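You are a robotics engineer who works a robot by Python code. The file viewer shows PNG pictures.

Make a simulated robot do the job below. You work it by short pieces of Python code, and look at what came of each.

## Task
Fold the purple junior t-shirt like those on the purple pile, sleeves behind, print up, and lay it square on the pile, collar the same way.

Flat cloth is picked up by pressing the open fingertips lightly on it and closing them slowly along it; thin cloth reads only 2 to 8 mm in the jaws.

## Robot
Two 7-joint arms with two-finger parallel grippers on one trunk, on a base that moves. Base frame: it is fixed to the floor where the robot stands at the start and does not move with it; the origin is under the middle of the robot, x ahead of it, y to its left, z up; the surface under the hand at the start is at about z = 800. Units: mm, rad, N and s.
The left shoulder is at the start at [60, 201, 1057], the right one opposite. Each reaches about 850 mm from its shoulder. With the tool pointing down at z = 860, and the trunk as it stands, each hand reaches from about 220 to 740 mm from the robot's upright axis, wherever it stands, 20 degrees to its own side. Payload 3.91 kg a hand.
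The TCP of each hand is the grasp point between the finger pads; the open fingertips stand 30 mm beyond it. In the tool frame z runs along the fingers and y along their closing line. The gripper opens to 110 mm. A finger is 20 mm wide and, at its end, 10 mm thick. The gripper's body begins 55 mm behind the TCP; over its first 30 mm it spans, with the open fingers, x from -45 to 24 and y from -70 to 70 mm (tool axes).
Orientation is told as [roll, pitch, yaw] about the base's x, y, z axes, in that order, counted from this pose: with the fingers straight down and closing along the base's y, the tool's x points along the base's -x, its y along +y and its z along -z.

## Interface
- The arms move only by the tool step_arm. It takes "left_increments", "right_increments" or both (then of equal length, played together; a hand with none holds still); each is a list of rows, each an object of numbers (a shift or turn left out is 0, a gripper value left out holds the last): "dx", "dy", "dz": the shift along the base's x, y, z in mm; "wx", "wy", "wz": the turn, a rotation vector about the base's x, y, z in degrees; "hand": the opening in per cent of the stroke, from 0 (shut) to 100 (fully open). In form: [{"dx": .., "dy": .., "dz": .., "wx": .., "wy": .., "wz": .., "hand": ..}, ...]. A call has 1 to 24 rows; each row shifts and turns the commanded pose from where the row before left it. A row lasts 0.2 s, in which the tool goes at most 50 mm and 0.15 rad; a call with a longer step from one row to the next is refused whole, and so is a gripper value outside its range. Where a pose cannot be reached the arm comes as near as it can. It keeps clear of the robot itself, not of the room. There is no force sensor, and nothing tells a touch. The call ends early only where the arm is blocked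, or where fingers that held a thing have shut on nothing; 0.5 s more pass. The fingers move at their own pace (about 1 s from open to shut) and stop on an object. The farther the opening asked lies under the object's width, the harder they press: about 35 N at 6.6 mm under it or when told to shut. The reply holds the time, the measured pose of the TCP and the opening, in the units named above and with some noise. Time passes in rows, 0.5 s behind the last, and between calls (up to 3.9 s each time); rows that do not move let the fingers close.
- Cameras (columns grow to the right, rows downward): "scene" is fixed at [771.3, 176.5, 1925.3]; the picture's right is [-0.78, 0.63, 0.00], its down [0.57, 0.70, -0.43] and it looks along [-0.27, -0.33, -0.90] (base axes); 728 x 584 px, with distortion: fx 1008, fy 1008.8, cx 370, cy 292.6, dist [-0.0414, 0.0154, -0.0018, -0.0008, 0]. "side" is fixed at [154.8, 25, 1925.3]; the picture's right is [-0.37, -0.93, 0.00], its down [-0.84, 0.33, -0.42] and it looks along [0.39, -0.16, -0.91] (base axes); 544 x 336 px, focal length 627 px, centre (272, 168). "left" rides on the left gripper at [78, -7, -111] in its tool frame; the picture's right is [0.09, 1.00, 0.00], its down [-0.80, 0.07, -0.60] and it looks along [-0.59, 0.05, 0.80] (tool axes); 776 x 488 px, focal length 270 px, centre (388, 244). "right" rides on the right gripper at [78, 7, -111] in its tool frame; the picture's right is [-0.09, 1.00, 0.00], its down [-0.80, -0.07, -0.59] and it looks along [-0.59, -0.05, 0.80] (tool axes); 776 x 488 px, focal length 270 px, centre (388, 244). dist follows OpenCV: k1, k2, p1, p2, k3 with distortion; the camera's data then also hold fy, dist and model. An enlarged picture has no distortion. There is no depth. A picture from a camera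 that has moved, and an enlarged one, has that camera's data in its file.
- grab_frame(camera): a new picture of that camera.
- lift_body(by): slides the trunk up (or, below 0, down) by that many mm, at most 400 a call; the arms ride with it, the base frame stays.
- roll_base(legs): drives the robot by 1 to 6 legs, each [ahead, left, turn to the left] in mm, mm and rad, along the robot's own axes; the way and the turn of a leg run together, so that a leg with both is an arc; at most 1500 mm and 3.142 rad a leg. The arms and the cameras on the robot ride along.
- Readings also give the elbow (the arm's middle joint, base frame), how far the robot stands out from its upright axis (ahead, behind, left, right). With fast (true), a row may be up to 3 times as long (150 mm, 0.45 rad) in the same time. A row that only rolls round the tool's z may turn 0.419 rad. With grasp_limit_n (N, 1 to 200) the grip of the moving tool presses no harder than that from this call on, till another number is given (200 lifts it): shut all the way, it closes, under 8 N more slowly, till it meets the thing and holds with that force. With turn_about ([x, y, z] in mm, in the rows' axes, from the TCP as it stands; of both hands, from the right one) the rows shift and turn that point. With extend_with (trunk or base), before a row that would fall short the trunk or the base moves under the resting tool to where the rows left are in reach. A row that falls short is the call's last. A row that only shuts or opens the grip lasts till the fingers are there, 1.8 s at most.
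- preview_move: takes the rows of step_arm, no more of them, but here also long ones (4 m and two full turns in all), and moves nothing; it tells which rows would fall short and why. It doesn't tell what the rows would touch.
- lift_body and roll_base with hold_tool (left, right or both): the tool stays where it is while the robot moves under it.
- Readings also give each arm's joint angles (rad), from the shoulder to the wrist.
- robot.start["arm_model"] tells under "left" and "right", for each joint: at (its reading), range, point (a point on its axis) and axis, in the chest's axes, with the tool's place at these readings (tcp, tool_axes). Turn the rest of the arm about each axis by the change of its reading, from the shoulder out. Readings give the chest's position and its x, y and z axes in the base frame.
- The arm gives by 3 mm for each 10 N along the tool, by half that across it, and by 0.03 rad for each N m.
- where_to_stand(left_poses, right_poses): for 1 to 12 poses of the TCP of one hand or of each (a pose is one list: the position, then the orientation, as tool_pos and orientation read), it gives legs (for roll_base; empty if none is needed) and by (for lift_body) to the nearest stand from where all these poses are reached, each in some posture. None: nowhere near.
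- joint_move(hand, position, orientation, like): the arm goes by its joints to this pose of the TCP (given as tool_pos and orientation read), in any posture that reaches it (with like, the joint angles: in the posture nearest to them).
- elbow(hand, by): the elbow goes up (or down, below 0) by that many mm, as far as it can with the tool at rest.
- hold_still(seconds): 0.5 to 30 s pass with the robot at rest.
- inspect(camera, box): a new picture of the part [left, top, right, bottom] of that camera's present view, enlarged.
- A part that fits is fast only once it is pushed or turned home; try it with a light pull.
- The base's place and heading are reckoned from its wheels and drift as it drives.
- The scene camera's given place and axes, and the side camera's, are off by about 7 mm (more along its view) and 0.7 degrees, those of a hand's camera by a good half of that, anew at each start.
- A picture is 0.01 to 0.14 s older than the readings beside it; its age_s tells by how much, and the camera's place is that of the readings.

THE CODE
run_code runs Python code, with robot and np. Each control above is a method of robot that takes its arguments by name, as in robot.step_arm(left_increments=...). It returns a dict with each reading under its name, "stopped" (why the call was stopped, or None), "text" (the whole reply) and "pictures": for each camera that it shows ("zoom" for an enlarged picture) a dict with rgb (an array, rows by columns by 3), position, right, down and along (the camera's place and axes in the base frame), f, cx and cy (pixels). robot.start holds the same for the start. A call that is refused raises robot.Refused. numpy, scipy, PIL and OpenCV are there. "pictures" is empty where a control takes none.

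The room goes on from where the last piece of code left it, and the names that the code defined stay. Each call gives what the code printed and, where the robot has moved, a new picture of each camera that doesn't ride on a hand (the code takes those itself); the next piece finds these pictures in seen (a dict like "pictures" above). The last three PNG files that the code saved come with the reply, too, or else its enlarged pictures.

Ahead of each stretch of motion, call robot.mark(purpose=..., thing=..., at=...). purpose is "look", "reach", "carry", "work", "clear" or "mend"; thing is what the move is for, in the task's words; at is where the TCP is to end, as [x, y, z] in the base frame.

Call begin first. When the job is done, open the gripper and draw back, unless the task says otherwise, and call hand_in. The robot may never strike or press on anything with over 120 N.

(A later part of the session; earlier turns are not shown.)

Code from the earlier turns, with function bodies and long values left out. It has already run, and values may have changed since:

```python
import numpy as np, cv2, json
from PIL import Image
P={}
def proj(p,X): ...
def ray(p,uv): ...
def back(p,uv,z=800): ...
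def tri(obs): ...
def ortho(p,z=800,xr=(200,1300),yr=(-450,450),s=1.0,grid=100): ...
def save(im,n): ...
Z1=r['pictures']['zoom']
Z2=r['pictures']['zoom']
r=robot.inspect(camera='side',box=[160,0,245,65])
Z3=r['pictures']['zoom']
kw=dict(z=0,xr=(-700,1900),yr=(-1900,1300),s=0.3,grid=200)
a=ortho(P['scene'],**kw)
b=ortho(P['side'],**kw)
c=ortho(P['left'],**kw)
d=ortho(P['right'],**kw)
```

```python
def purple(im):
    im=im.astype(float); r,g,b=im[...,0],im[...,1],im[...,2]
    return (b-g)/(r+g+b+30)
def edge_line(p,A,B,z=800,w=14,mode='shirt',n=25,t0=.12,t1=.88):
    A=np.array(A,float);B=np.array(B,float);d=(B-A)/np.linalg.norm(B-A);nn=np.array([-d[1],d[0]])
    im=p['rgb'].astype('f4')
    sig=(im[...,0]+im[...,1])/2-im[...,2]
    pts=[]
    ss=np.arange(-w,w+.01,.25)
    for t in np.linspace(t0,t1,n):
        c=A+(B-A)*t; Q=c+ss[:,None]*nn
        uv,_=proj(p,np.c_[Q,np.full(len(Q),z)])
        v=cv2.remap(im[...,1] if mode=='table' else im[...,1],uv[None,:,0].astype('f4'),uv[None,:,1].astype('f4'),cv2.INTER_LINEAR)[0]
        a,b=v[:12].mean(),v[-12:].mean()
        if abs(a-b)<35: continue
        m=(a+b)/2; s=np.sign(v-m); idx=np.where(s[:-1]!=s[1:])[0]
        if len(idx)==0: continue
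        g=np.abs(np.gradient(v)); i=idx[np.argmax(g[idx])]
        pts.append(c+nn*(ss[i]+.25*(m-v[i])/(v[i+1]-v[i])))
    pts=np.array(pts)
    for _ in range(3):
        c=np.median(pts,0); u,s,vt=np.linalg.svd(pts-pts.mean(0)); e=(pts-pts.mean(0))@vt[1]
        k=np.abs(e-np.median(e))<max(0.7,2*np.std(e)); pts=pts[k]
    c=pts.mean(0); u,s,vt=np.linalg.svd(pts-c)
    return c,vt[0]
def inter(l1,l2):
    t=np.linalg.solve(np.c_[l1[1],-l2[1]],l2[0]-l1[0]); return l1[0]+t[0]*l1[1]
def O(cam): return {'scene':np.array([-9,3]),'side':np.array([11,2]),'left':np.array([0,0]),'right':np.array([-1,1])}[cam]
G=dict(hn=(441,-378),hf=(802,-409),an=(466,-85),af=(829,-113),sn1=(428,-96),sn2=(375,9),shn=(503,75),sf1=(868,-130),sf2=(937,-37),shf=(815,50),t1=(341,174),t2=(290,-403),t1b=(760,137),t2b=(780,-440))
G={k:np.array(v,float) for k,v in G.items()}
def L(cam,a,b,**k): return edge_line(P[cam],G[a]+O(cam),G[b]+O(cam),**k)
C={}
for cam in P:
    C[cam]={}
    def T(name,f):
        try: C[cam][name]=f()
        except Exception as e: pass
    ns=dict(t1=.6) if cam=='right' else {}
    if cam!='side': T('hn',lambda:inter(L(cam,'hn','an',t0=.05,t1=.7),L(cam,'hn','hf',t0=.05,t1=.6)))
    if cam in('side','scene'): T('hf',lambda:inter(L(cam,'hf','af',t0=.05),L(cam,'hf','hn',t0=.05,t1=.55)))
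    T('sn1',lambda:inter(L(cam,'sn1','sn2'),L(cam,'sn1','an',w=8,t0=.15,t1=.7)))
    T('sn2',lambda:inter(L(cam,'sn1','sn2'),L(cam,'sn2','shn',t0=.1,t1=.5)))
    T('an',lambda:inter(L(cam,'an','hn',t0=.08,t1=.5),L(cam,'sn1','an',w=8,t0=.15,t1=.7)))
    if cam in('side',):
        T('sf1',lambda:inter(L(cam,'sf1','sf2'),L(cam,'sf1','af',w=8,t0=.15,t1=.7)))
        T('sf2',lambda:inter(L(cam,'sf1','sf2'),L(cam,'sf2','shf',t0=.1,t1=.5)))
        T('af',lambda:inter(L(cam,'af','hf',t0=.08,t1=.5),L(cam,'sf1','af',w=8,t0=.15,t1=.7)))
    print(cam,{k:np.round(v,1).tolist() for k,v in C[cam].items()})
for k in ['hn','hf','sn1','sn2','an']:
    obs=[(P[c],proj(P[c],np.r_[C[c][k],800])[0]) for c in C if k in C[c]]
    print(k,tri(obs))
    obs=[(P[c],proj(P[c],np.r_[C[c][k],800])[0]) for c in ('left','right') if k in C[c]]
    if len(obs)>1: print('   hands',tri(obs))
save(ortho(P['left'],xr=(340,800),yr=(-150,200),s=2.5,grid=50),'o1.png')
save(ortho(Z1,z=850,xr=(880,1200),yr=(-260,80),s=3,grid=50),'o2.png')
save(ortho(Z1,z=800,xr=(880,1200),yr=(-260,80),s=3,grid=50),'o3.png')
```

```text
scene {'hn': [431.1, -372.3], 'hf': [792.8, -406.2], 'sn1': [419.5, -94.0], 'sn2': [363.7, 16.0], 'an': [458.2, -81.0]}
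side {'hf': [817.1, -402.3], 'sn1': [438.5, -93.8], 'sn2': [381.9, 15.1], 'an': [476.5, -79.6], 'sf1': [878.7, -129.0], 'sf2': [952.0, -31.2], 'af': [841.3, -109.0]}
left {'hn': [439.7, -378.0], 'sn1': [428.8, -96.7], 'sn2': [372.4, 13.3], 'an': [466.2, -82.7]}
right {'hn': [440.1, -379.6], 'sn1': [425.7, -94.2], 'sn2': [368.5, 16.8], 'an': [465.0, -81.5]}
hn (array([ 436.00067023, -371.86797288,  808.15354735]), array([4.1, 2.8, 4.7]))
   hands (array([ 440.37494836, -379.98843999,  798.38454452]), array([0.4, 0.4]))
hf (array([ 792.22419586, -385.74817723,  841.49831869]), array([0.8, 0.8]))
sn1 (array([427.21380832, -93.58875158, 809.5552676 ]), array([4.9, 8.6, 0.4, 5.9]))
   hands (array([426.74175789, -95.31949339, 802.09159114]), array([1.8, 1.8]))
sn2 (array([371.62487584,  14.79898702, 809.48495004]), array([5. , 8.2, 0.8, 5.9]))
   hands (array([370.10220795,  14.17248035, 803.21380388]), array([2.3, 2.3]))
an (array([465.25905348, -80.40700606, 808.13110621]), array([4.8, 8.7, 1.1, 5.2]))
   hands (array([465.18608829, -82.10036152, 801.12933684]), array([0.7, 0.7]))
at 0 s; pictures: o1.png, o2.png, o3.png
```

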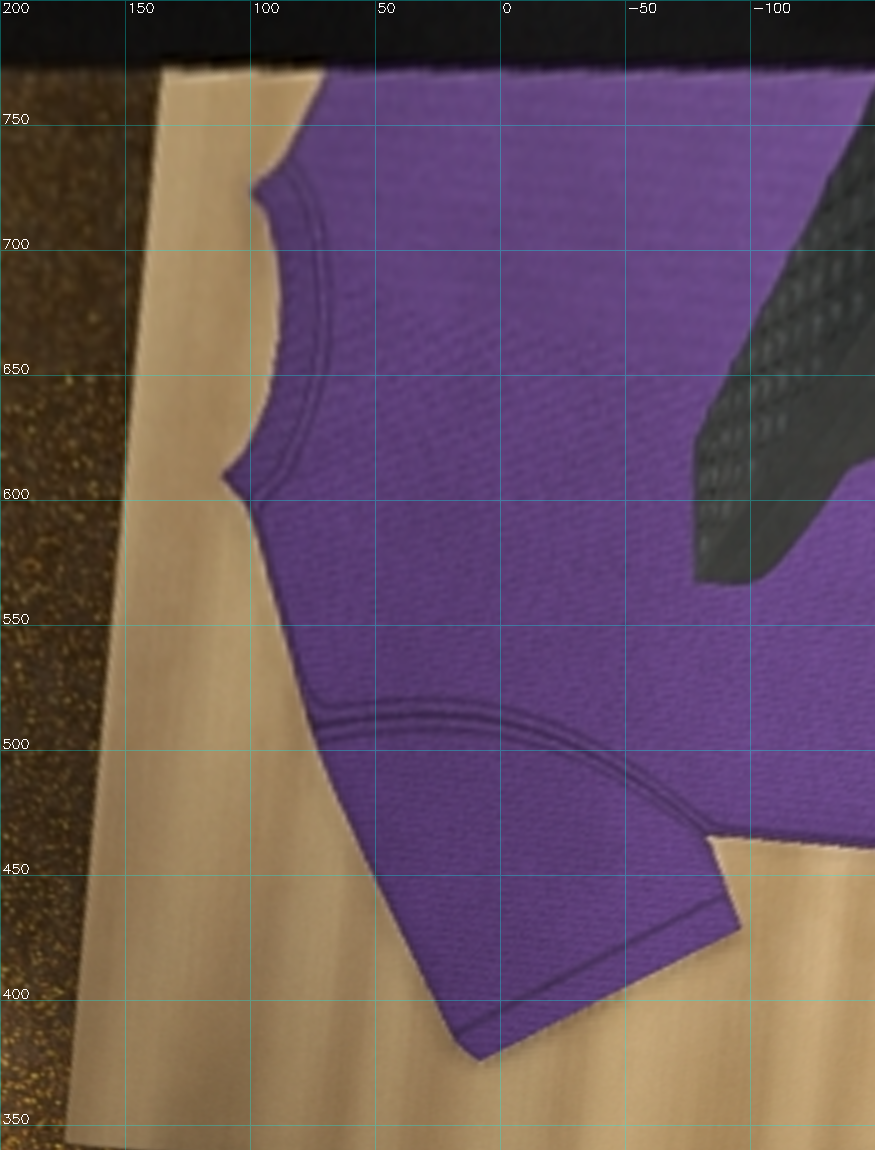

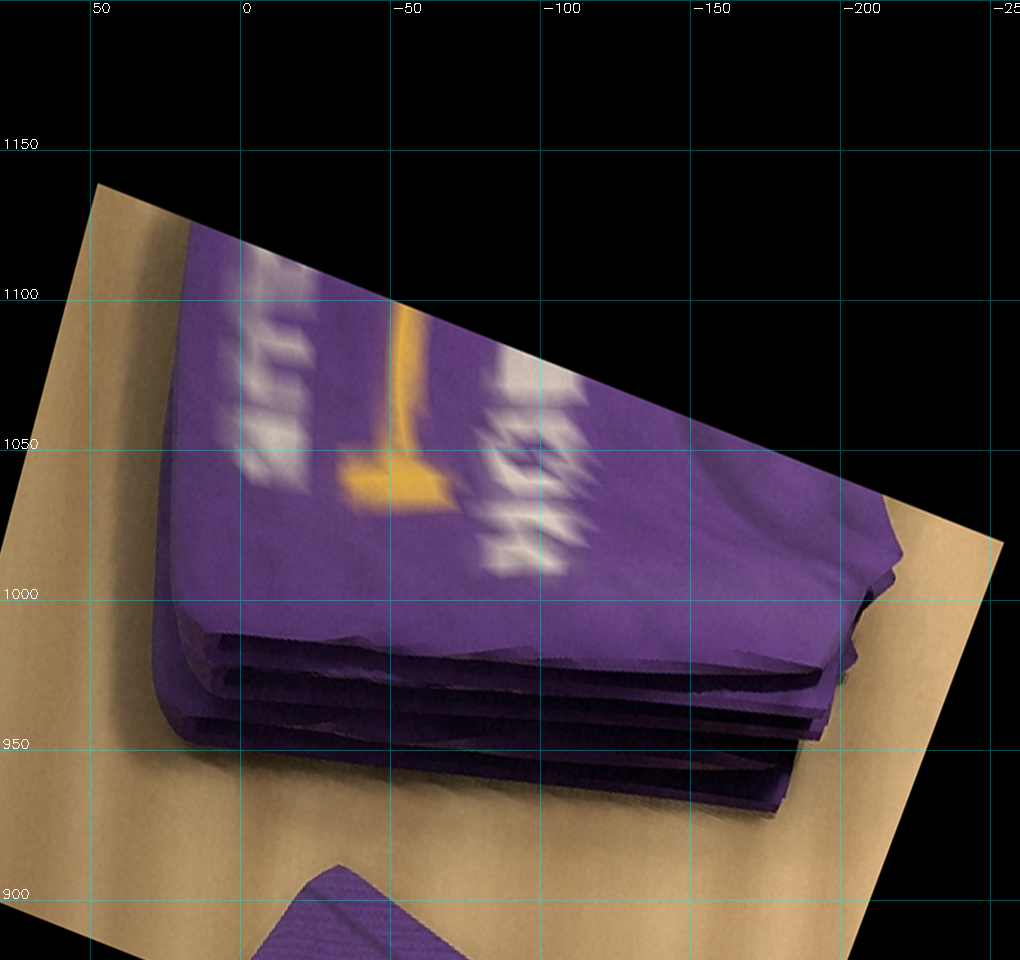

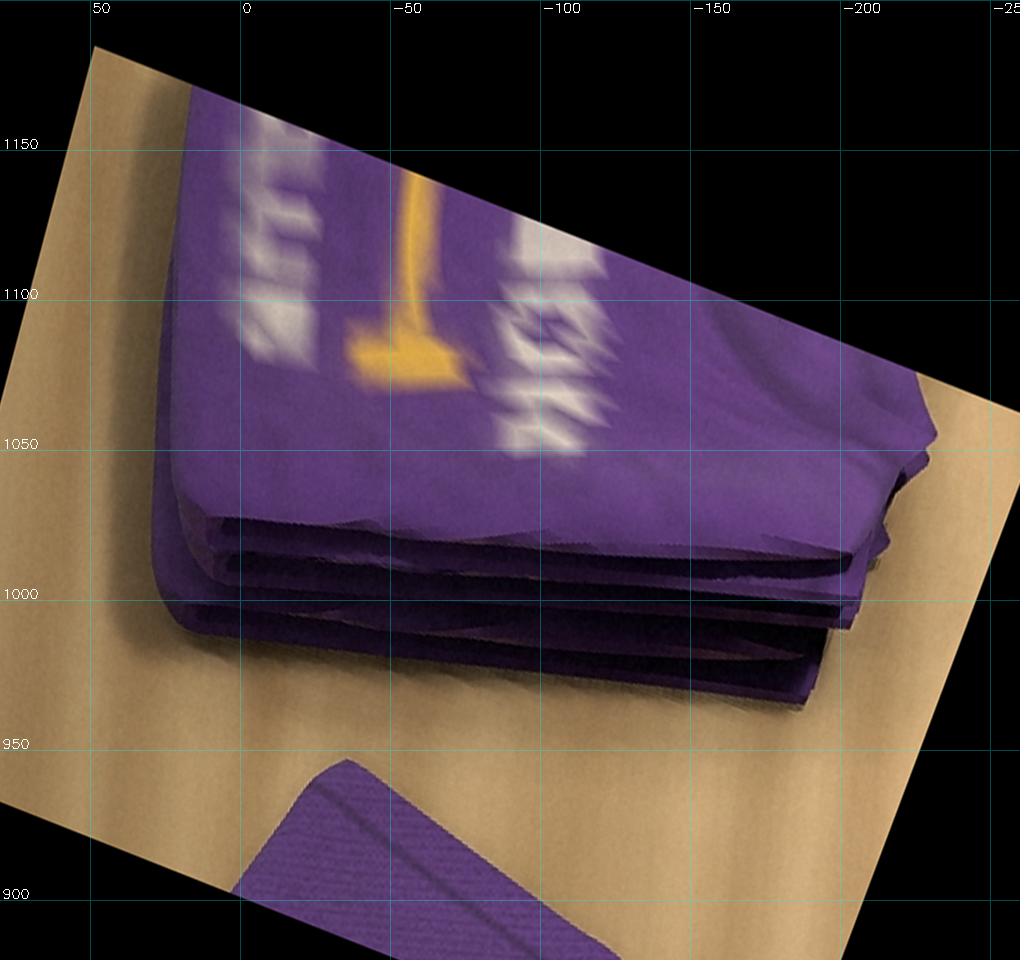

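```python
from scipy.spatial.transform import Rotation as Rot
from scipy.optimize import least_squares
AM=robot.start['arm_model']
R0=np.diag([-1.,1,-1])
def Rof(rpy): return Rot.from_euler('xyz',rpy).as_matrix()@R0
def rpyof(R): return Rot.from_matrix(R@R0.T).as_euler('xyz')
def fk(h,q):
    m=AM[h]; R=np.eye(3); t=np.zeros(3); pts=[]
    for i in range(7):
        p=np.array(m['point'][i]); a=np.array(m['axis'][i]); a=a/np.linalg.norm(a)
        pts.append(R@p+t)
        Ri=Rot.from_rotvec(a*(q[i]-m['at'][i])).as_matrix()
        t=R@(p-Ri@p)+t; R=R@Ri
    return R@np.array(m['tcp'])+t, R@np.array(m['tool_axes']).T, np.array(pts)
def ik(h,pos,R,q0=None,cz=1057):
    m=AM[h]; q0=np.array(m['at'] if q0 is None else q0); rg=np.array(m['range'])
    def f(q):
        p,Rq,_=fk(h,q)
        return np.r_[p+[0,0,cz]-pos,300*Rot.from_matrix(Rq@R.T).as_rotvec(),0.5*(q-q0)]
    s=least_squares(f,np.clip(q0,rg[:,0]+.06,rg[:,1]-.06),bounds=(rg[:,0]+.05,rg[:,1]-.05))
    return s.x,np.linalg.norm(s.fun[:6])
def segd(a,b,c,d):
    t=np.linspace(0,1,25)[:,None]; A=a+(b-a)*t; B=c+(d-c)*t
    return np.linalg.norm(A[:,None]-B[None],axis=2).min()
def armd(ql,qr):
    pl,_,L_=fk('left',ql); pr,_,R_=fk('right',qr)
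    sl=[(L_[1],L_[3]),(L_[3],L_[5]),(L_[5],pl)]; sr=[(R_[1],R_[3]),(R_[3],R_[5]),(R_[5],pr)]
    return min(segd(*a,*b) for a in sl for b in sr)
def Rt(away=0,side=0,yaw=0):
    # away: fingers point ahead; side: fingers point to the left
    return Rot.from_euler('z',yaw,degrees=True).as_matrix()@Rot.from_euler('x',side,degrees=True).as_matrix()@Rot.from_euler('y',-away,degrees=True).as_matrix()@R0
for opt in 'AB':
  for bv in (0,-60,-120):
    bu=-270
    def W(v,u,z): return np.array([u-bu,-(v-bv),z])
    out=[];ql=qr=None
    for (vs,vh,zs,zh,sd) in ((-245,-150,830,830,0),(-100,-100,960,875,15),(45,-50,840,840,30)):
        if opt=='A':
            ql,e1=ik('left',W(vs,355,zs),Rt(10,0),ql); qr,e2=ik('right',W(vh,20,zh),Rt(0,sd),qr)
        else:
            qr,e1=ik('right',W(vs,355,zs),Rt(20,sd),qr); ql,e2=ik('left',W(vh,20,zh),Rt(0,sd),ql)
        out.append((round(e1),round(e2),round(armd(ql,qr)),round(ql[3],2),round(qr[3],2)))
    print(opt,bv,out)
for z in (800,850,900): print(z,back(P['scene'],(566,160),z),back(P['scene'],(600,232),z))
r=robot.inspect(camera='scene',box=[500,130,728,400]); save(r['pictures']['zoom']['rgb'],'z1.png')
r=robot.inspect(camera='side',box=[340,260,470,336]); save(r['pictures']['zoom']['rgb'],'z2.png')
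r=robot.inspect(camera='right',box=[490,90,630,200]); save(r['pictures']['zoom']['rgb'],'z3.png')
```

```text
A 0 [(0, 0, 151, np.float64(1.22), np.float64(1.73)), (0, 0, 205, np.float64(1.12), np.float64(2.05)), (0, 0, 204, np.float64(0.9), np.float64(2.26))]
A -60 [(0, 0, 179, np.float64(1.23), np.float64(1.92)), (0, 0, 232, np.float64(1.04), np.float64(2.19)), (0, 0, 206, np.float64(0.67), np.float64(2.35))]
A -120 [(0, 0, 207, np.float64(1.2), np.float64(2.09)), (0, 0, 241, np.float64(0.9), np.float64(2.31)), (0, 0, 191, np.float64(0.23), np.float64(2.4))]
B 0 [(16, 0, 109, np.float64(2.4), np.float64(0.08)), (0, 0, 202, np.float64(2.26), np.float64(1.05)), (0, 0, 220, np.float64(2.02), np.float64(1.38))]
B -60 [(0, 0, 112, np.float64(2.33), np.float64(0.5)), (0, 0, 200, np.float64(2.13), np.float64(1.19)), (0, 0, 192, np.float64(1.85), np.float64(1.39))]
B -120 [(0, 0, 117, np.float64(2.22), np.float64(0.83)), (0, 0, 180, np.float64(1.97), np.float64(1.28)), (0, 0, 166, np.float64(1.65), np.float64(1.38))]
800 [ 108.2579619  -227.20210848  800.        ] [ 150.14227143 -121.29218363  800.        ]
850 [ 137.71864074 -209.26457589  850.        ] [ 177.74192168 -108.06050392  850.        ]
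900 [ 167.17931959 -191.3270433   900.        ] [205.34157193 -94.82882421 900.        ]
at 0 s; pictures: z1.png, z2.png, z3.png
```

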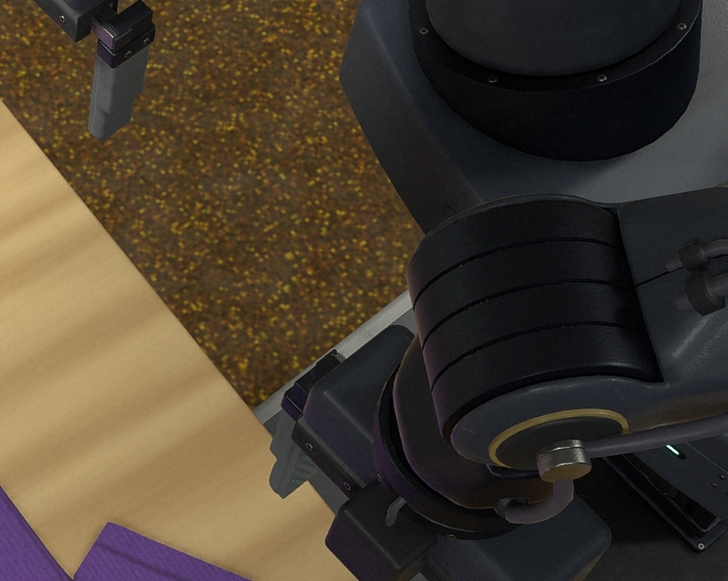

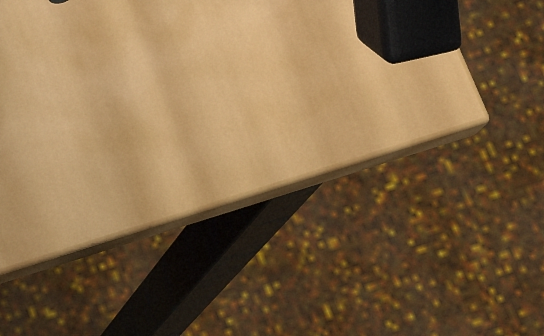

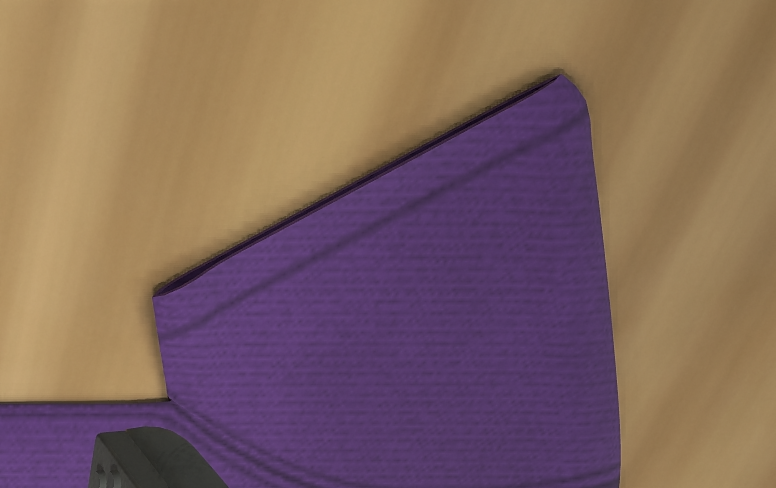

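```python
CMD={h:[np.array(robot.start[h+'_tool_pos'],float),Rof(robot.start[h+'_orientation'])] for h in('left','right')}
def rows_from(p0,Rr,wps):
    rows=[];p=p0.copy();R=Rr.copy()
    for w in wps:
        d=np.array(w[0],float)-p; rv=Rot.from_matrix(w[1]@R.T).as_rotvec(degrees=True)
        row=dict(dx=float(d[0]),dy=float(d[1]),dz=float(d[2]),wx=float(rv[0]),wy=float(rv[1]),wz=float(rv[2]))
        if len(w)>2 and w[2] is not None: row['hand']=float(np.clip(w[2]/1.1,0,100))
        rows.append(row); p=np.array(w[0],float); R=w[1]
    return rows
def prev(Lw=None,Rw=None):
    k={}
    if Lw: k['left_increments']=rows_from(*CMD['left'],Lw)
    if Rw: k['right_increments']=rows_from(*CMD['right'],Rw)
    r=robot.preview_move(**k); return r['text']
for bu,bv in ((-270,0),(-290,-50),(-320,-50)):
    def W(v,u,z): return np.array([u-bu,-(v-bv),z])
    Lw=[(W(-245,355,1000),Rt(10)),(W(-245,355,900),Rt(10)),(W(-245,355,830),Rt(10)),(W(-100,355,960),Rt(15)),(W(45,355,840),Rt(20))]
    Rw=[(W(50,30,1000),Rt(0)),(W(-150,25,900),Rt(0)),(W(-150,25,830),Rt(0)),(W(-100,25,875),Rt(0,15)),(W(-50,25,840),Rt(0,30))]
    print(bu,bv,prev(Lw,Rw)[:900]);print()
```

```text
-270 0 every row is in reach

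-290 -50 every row is in reach

-320 -50 every row is in reach
at 0 s; pictures: scene, side
```

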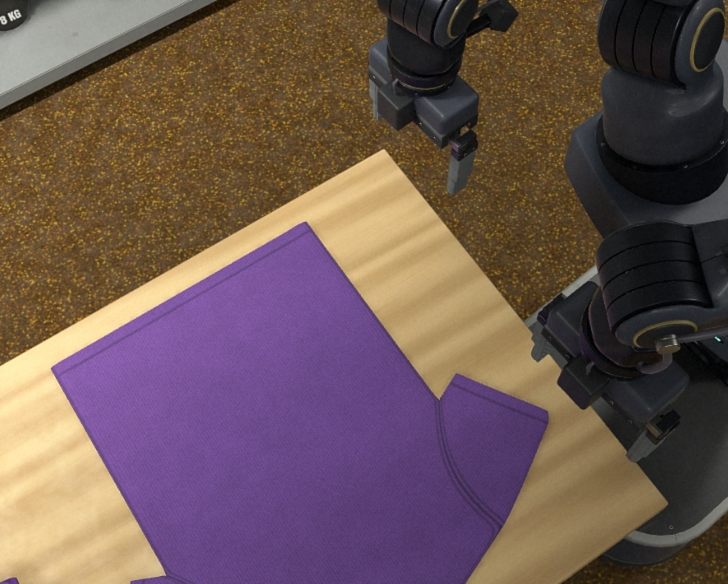

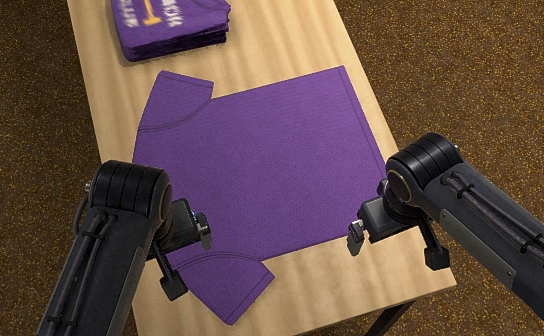

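```python
r=robot.inspect(camera='right',box=[370,0,580,80]); zr=r['pictures']['zoom']; save(zr['rgb'],'z1.png')
r=robot.inspect(camera='scene',box=[510,250,728,584]); zs=r['pictures']['zoom']; save(zs['rgb'],'z2.png')
ims=[np.vstack([ortho(P['scene'],z=z,xr=(-100,400),yr=(-350,350),s=.8,grid=50),ortho(P['right'],z=z,xr=(150,400),yr=(-350,350),s=.8,grid=50)]) for z in (200,300,400)]
save(np.hstack(ims),'z3.png')
```

```text
at 0 s; pictures: z1.png, z2.png, z3.png
```

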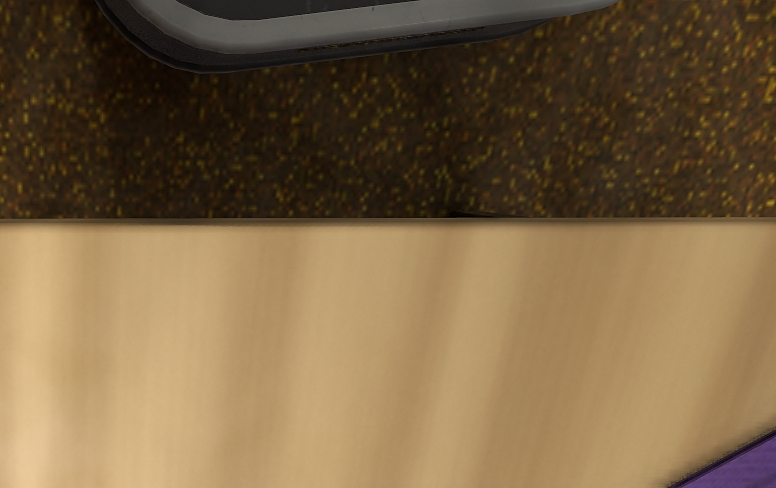

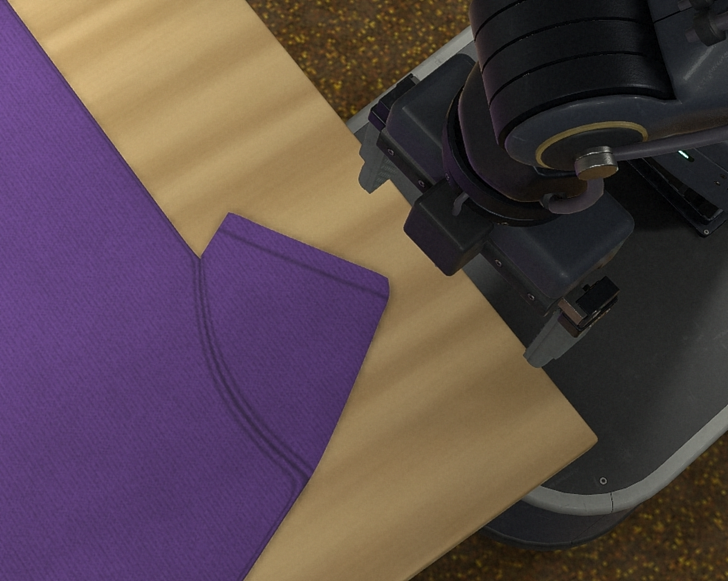

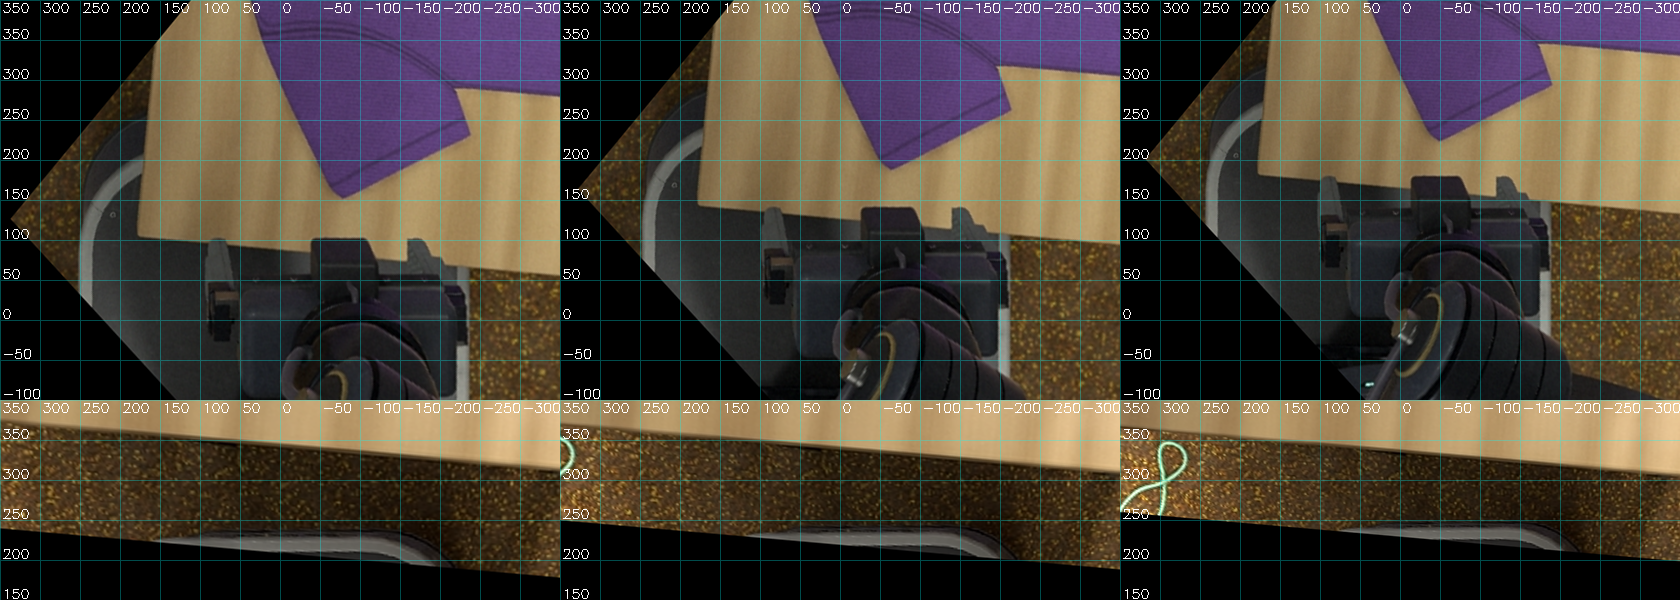

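```python
TH=np.radians(-5.1); H0=np.array([620.7,-394.7])
eu=np.array([-np.sin(TH),np.cos(TH)]); ev=np.array([np.cos(TH),np.sin(TH)])
def S(v,u,z): return np.r_[H0+v*ev+u*eu,z]
def Sinv(p): d=np.array(p[:2])-H0; return np.array([d@ev,d@eu,p[2]])
robot.mark(purpose='reach',thing='purple junior t-shirt',at=S(-65,165,1114).tolist())
r=robot.roll_base(legs=[[-20,-352,0],[0,-548,1.482],[75,-274,0]])
print(r['text'])
```

```text
clock: 7.8
left_tool_pos: [567.7, -211.4, 1113.4]
left_orientation: [0.002, 0.002, 1.499]
left_opening: 110.0
left_joint angles: [-0.562, 0.44, -0.059, 1.478, -0.283, 1.407, 0.579]
left_elbow: [380.0, -458.0, 1371.0]
right_tool_pos: [881.8, -309.4, 1068.8]
right_orientation: [0.002, 0.002, 1.499]
right_opening: 110.0
right_joint angles: [-0.185, 0.045, -0.108, 1.904, -0.363, 1.244, 0.202]
right_elbow: [920.0, -604.0, 1375.0]
trunk travel left (down, up): [-501.0, 89.0]
robot x, y, heading: [603.2, -657.0, 1.503]
stands out: [490.0, 290.0, 300.0, 380.0]
chest position: [601.8, -654.1, 1056.8]
chest axes: [[0.0717, 0.9974, -0.0015], [-0.9974, 0.0717, 0.0007], [0.0008, 0.0014, 1.0]]
cut short: leg 2
at 8 s; pictures: scene, side
```

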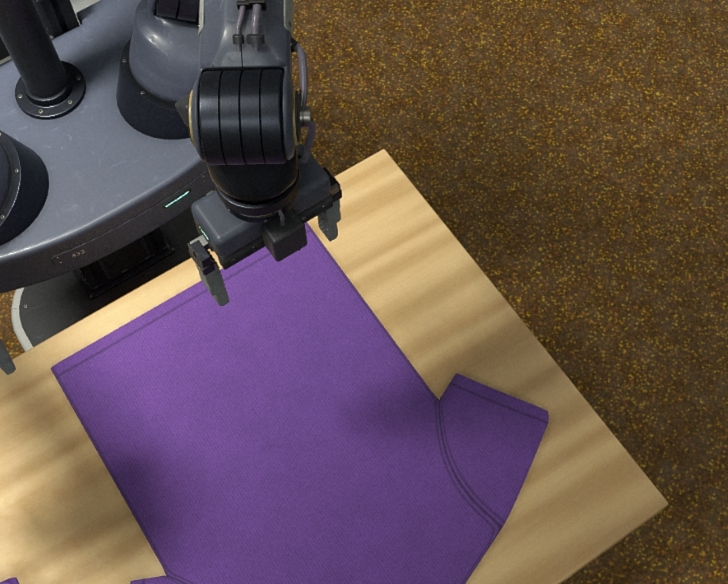

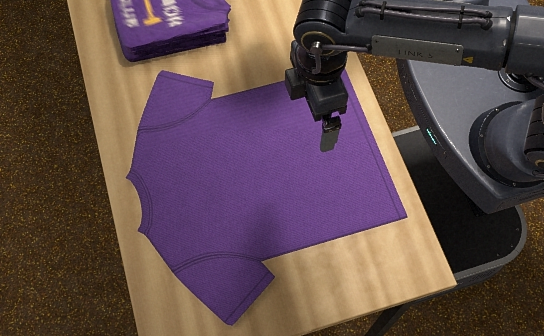

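```python
print(r['stopped'], [k for k in r if k not in robot.start])
ST=r
def grab(c): return robot.grab_frame(camera=c)['pictures'][c]
P1={c:grab(c) for c in ['scene','side','left','right']}
def orthoS(p,z=803,vr=(-330,620),ur=(-60,560),s=1.0,grid=50,Sf=None):
    vs=np.arange(vr[0],vr[1],1/s); us=np.arange(ur[1],ur[0],-1/s)
    U,V=np.meshgrid(us,vs,indexing='ij')
    XY=H0+V[...,None]*ev+U[...,None]*eu
    uv,zz=proj(p,np.concatenate([XY,np.full(U.shape+(1,),z)],-1)); uv[zz<=0]=-10
    im=cv2.remap(np.ascontiguousarray(p['rgb']),uv[...,0].astype('f4'),uv[...,1].astype('f4'),cv2.INTER_CUBIC)
    if grid:
        ov=im.copy()
        for u in range(int(np.ceil(ur[0]/grid))*grid,ur[1]+1,grid):
            r_=int(round((ur[1]-u)*s)); cv2.line(ov,(0,r_),(im.shape[1],r_),(0,255,255),1)
        for v in range(int(np.ceil(vr[0]/grid))*grid,vr[1]+1,grid):
            c=int(round((v-vr[0])*s)); cv2.line(ov,(c,0),(c,im.shape[0]),(0,255,255),1)
        im=cv2.addWeighted(im,0.75,ov,0.25,0)
        for u in range(int(np.ceil(ur[0]/grid))*grid,ur[1]+1,grid): cv2.putText(im,str(u),(2,int((ur[1]-u)*s)-2),0,0.4,(255,255,255),1)
        for v in range(int(np.ceil(vr[0]/grid))*grid,vr[1]+1,grid): cv2.putText(im,str(v),(int((v-vr[0])*s)+2,12),0,0.4,(255,255,255),1)
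    return im
save(np.hstack([P1['left']['rgb'],P1['right']['rgb']]),'a.png')
save(np.vstack([orthoS(P1['left'],s=1.3),orthoS(P1['right'],s=1.3)]),'b.png')
save(orthoS(P1['side'],s=1.3),'c.png')
```

```text
None ['cut short']
at 8 s; pictures: a.png, b.png, c.png
```

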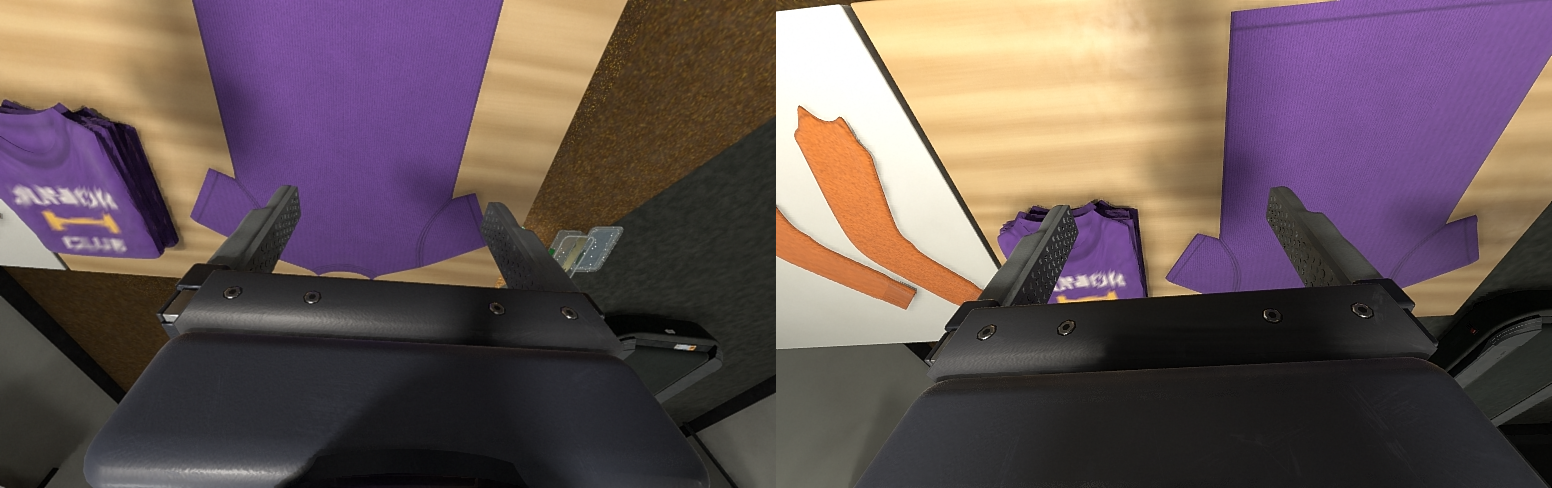

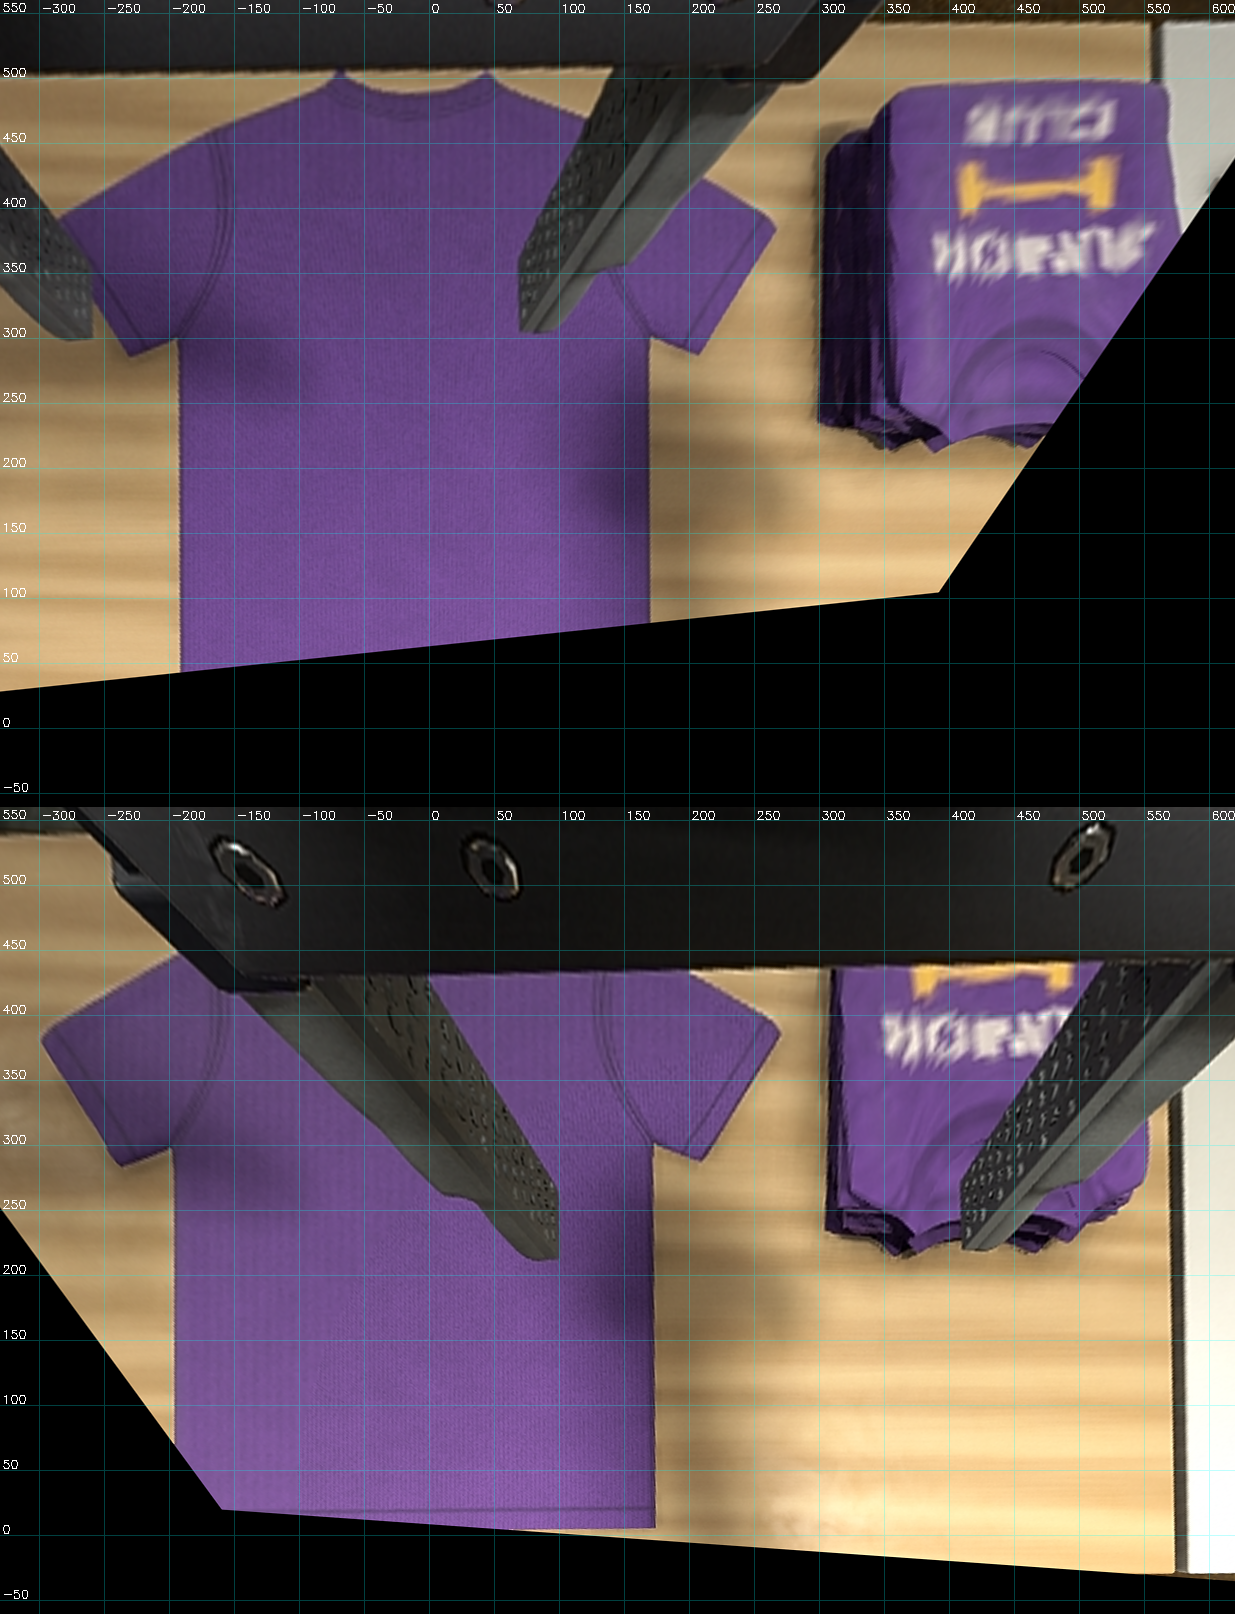

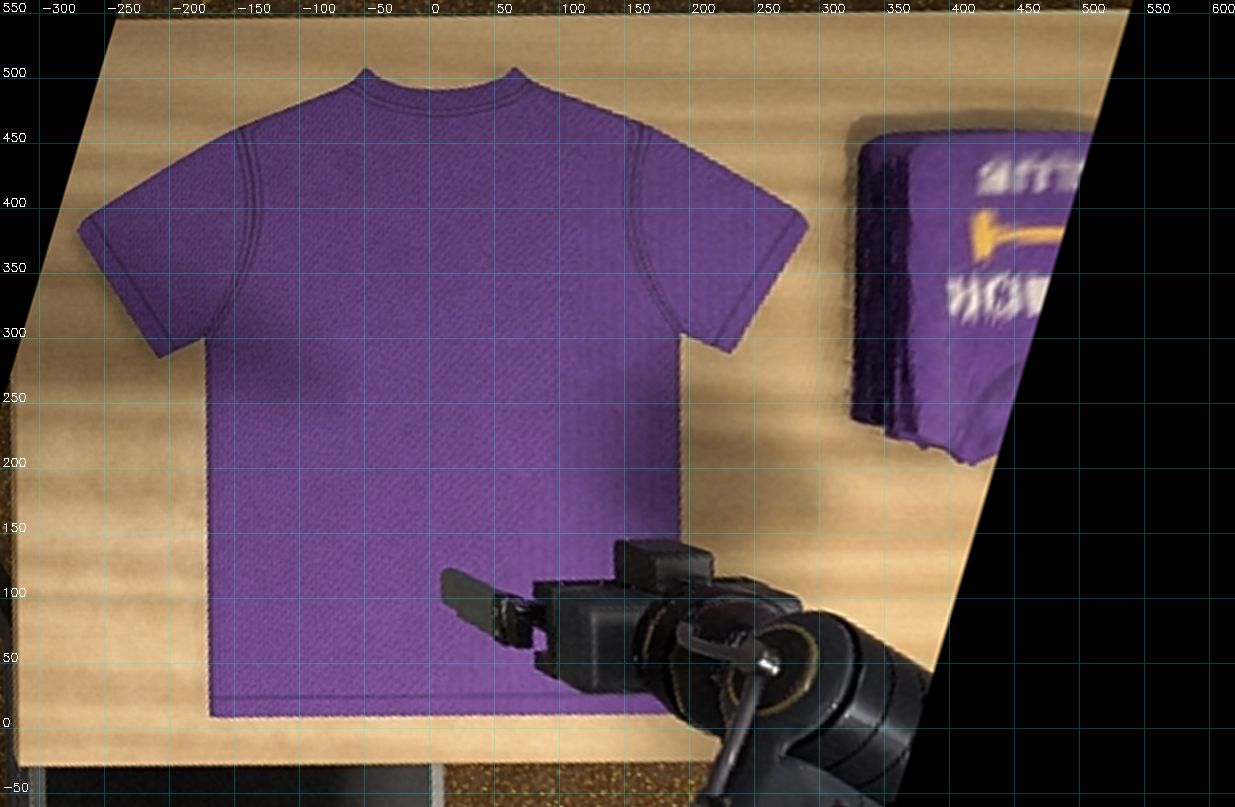

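```python
MOD=dict(hn=(-181,0),hf=(181,0),an=(-182,298),af=(182,298),sn1=(-219.5,283),sf1=(219.5,283),sn2=(-285,386),sf2=(285,386),shn=(-157,458),shf=(157,458))
def meas(p,off,names,rng={}):
    g={k:S(v[0]+off[0],v[1]+off[1],0)[:2] for k,v in MOD.items()}
    def L(a,b,**k): return edge_line(p,g[a],g[b],z=803,**k)
    out={}
    for n in names:
        s=n[1]; h,a,s1,s2,sh='h'+s,'a'+s,'s'+s+'1','s'+s+'2','sh'+s; ho='hf' if s=='n' else 'hn'
        try:
            if n==h: q=inter(L(h,a,t0=.05,t1=.6),L(h,ho,t0=.03,t1=.25,w=9))
            elif n==a: q=inter(L(a,h,t0=.08,t1=.5),L(s1,a,w=7,t0=.15,t1=.7))
            elif n==s1: q=inter(L(s1,s2,**rng.get(n,{})),L(s1,a,w=7,t0=.15,t1=.7))
            else: q=inter(L(s1,s2),L(s2,sh,t0=.1,t1=.45))
            out[n]=proj(p,np.r_[q,803])[0]; print(n,np.round(Sinv(np.r_[q,0])[:2],1),end='; ')
        except Exception as e: print(n,'fail',end='; ')
    print(); return out
OBS=[]
for c in P: OBS.append((c,0,P[c],{k:proj(P[c],np.r_[v,800])[0] for k,v in C[c].items()}))
OBS.append(('side',0,P1['side'],meas(P1['side'],(9,6),['hn','an','af','sn1','sn2','sf1','sf2'])))
OBS.append(('left',1,P1['left'],meas(P1['left'],(-12,3),['an','af','sn1','sf1','sf2'],{'sn1':dict(t0=.08,t1=.35)})))
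OBS.append(('right',1,P1['right'],meas(P1['right'],(-12,3),['hf','an','af','sn1','sn2','sf1','sf2'])))
def corr(p,e):
    # e: shift and turn in the camera's own axes
    A=np.c_[p['right'],p['down'],p['along']]; B=A@Rot.from_rotvec(np.radians(e[3:])).as_matrix()
    q=dict(p); q['position']=p['position']+A@e[:3]; q['right'],q['down'],q['along']=B.T; return q
cams=['scene','side','left','right']
def unpack(x):
    E={c:x[6*i:6*i+6] for i,c in enumerate(cams)}; pose=[x[24:27],x[27:30]]; z=x[30]; m=x[31:]
    M=dict(h=(m[0],0),a=(m[1],m[2]),s1=(m[3],m[4]),s2=(m[5],m[6]))
    return E,pose,z,M
def mp(n,M):
    k=n[0]+n[2:]; v,u=M[k]; return (-v if n[1]=='n' else v),u
def resid(x):
    E,pose,z,M=unpack(x); r=[]
    for c,ep,p,o in OBS:
        q=corr(p,E[c]); hx,hy,th=pose[ep]; th=np.radians(th)
        for n,uv in o.items():
            v,u=mp(n,M); X=[hx+v*np.cos(th)-u*np.sin(th),hy+v*np.sin(th)+u*np.cos(th),z]
            r+=list((proj(q,X)[0]-uv)/0.5)
    for c in cams:
        s=(4,.4) if c in('scene','side') else (2.3,.25)
        r+=list(E[c][:3]/s[0])+list(E[c][3:]/s[1])
    r.append((z-803)/5)
    return np.array(r)
x0=np.r_[np.zeros(24),620.7,-394.7,-5.1,609,-391,-5.1,803,181,182,298,219.5,283,285,386]
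sol=least_squares(resid,x0,loss='soft_l1'); E,pose,zc,M=unpack(sol.x)
cov=np.linalg.inv(sol.jac.T@sol.jac); sd=np.sqrt(np.diag(cov))
print({c:np.round(E[c],2).tolist() for c in E},pose,zc,M); print('sd',np.round(sd[24:31],2),'rms',np.sqrt(np.mean(sol.fun**2)))
zl=robot.inspect(camera='left',box=[0,90,200,280])['pictures']['zoom']; zr=robot.inspect(camera='right',box=[210,185,400,310])['pictures']['zoom']
save(zl['rgb'],'a.png'); save(zr['rgb'],'b.png')
```

```text
hn [-169.6    8.2]; an [-172.5  300.6]; af [192.7 304.1]; sn1 [-209.2  284.3]; sn2 [-275.3  387.1]; sf1 [231.5 288. ]; sf2 [295.3 391.2]; 
an [-193.   300.1]; af [168.9 301.4]; sn1 [-230.9  284.7]; sf1 [207.  286.4]; sf2 [269.4 387.6]; 
hf [174.3  -3.9]; an [-196.3  298.3]; af [172.2 300.7]; sn1 [-237.4  282.6]; sn2 [-302.7  385.1]; sf1 [210.4 286. ]; sf2 [273.9 389.5]; 
{'scene': [-0.12, 1.09, -1.26, 0.11, -0.39, -0.11], 'side': [-0.96, -0.04, -1.42, -0.34, 0.55, 0.25], 'left': [-2.96, -1.11, -2.18, -0.1, -0.01, -0.15], 'right': [1.72, -0.15, 6.46, -0.13, -0.1, 0.09]} [array([ 619.40521168, -393.20698574,   -5.06405846]), array([ 614.27751525, -387.9586402 ,   -4.78726626])] 805.9714516753738 {'h': (np.float64(181.12181697571916), 0), 'a': (np.float64(180.9191619473367), np.float64(293.08639284738706)), 's1': (np.float64(218.16901246527613), np.float64(276.9567946865737)), 's2': (np.float64(282.7287962856008), np.float64(379.64215239882003))}
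sd [3.28 3.29 0.21 2.61 2.78 0.2  3.7 ] rms 1.6071339481016869
at 8 s; pictures: a.png, b.png
```

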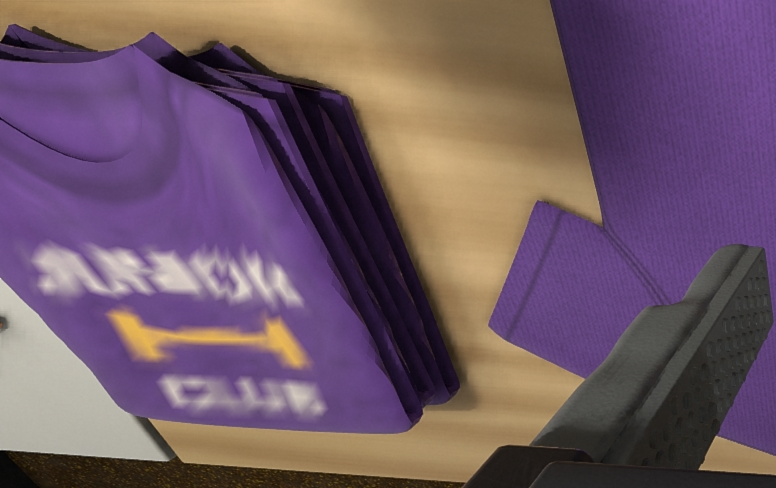

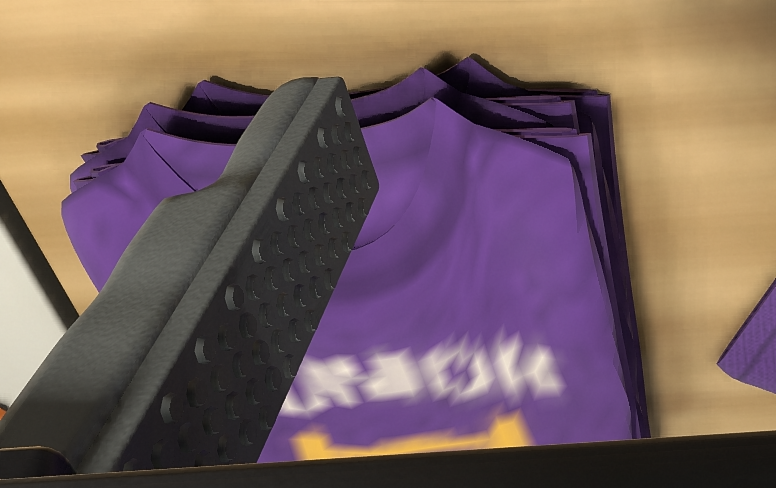

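```python
del OBS[-1][3]['hf']
sol=least_squares(resid,x0,loss='soft_l1'); E,pose,zc,M=unpack(sol.x)
print({c:np.round(E[c],2).tolist() for c in E},pose,zc,{k:np.round(v,1).tolist() for k,v in M.items()},'rms',np.sqrt(np.mean(sol.fun**2)))
def setframe(hx,hy,th):
    global H0,TH,eu,ev
    H0=np.array([hx,hy]);TH=np.radians(th);eu=np.array([-np.sin(TH),np.cos(TH)]); ev=np.array([np.cos(TH),np.sin(TH)])
setframe(*pose[1])
def cam(p,c):
    q=corr(p,E[c])
    if c in('scene','side'):
        R=Rot.from_euler('z',np.degrees(TH)-pose[0][2],degrees=True).as_matrix()
        q['position']=R@(q['position']-[pose[0][0],pose[0][1],0])+[H0[0],H0[1],0]
        for k in('right','down','along'): q[k]=R@q[k]
    return q
a,b,c=cam(zl,'left'),cam(zr,'right'),cam(Z1,'side')
for n,o in dict(neckN=[(a,(153,32)),(b,(433,97)),(c,(493,21))],neckF=[(a,(13,24)),(b,(146,129))],shN=[(a,(243,108)),(b,(575,160)),(c,(473,85))],bar=[(a,(291,338)),(c,(208,77))],bar2=[(a,(277,310)),(b,(519,411))],bar3=[(a,(107,311)),(b,(314,425))]).items():
    X,res=tri(o); print(n,np.round(Sinv(X),1),res)
save(np.hstack([orthoS(a,z=850,vr=(270,560),ur=(180,500),s=2.5),orthoS(b,z=850,vr=(270,560),ur=(180,500),s=2.5)]),'a.png')
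save(np.hstack([orthoS(cam(P1['side'],'side'),z=zc,vr=(-330,330),s=1.3),orthoS(cam(P1['left'],'left'),z=zc,vr=(-330,330),s=1.3)]),'b.png')
```

```text
{'scene': [-0.36, 0.9, -1.17, 0.02, -0.42, -0.11], 'side': [0.08, 0.88, -1.61, -0.25, 0.46, 0.37], 'left': [-2.6, -0.92, -2.0, -0.26, 0.05, -0.16], 'right': [2.26, 0.12, 5.46, -0.25, -0.21, 0.07]} [array([ 621.02208454, -392.47547803,   -5.15248179]), array([ 614.20835201, -384.89017067,   -4.70061366])] 804.9971317227927 {'h': [181.2, 0.0], 'a': [181.5, 292.5], 's1': [218.9, 276.3], 's2': [283.7, 379.3]} rms 0.6851386339411396
neckN [366.2 195.8 843.8] [6.6 4.6 3.6]
neckF [499.7 219.4 794. ] [12.9 12.9]
shN [317.6 220.5 859.2] [1.  1.2 0.6]
bar [371.8 366.4 851.2] [1.1 1.1]
bar2 [360.6 341.8 860.7] [2.2 2.2]
bar3 [450.  344.  865.8] [2.2 2.2]
at 8 s; pictures: a.png, b.png
```

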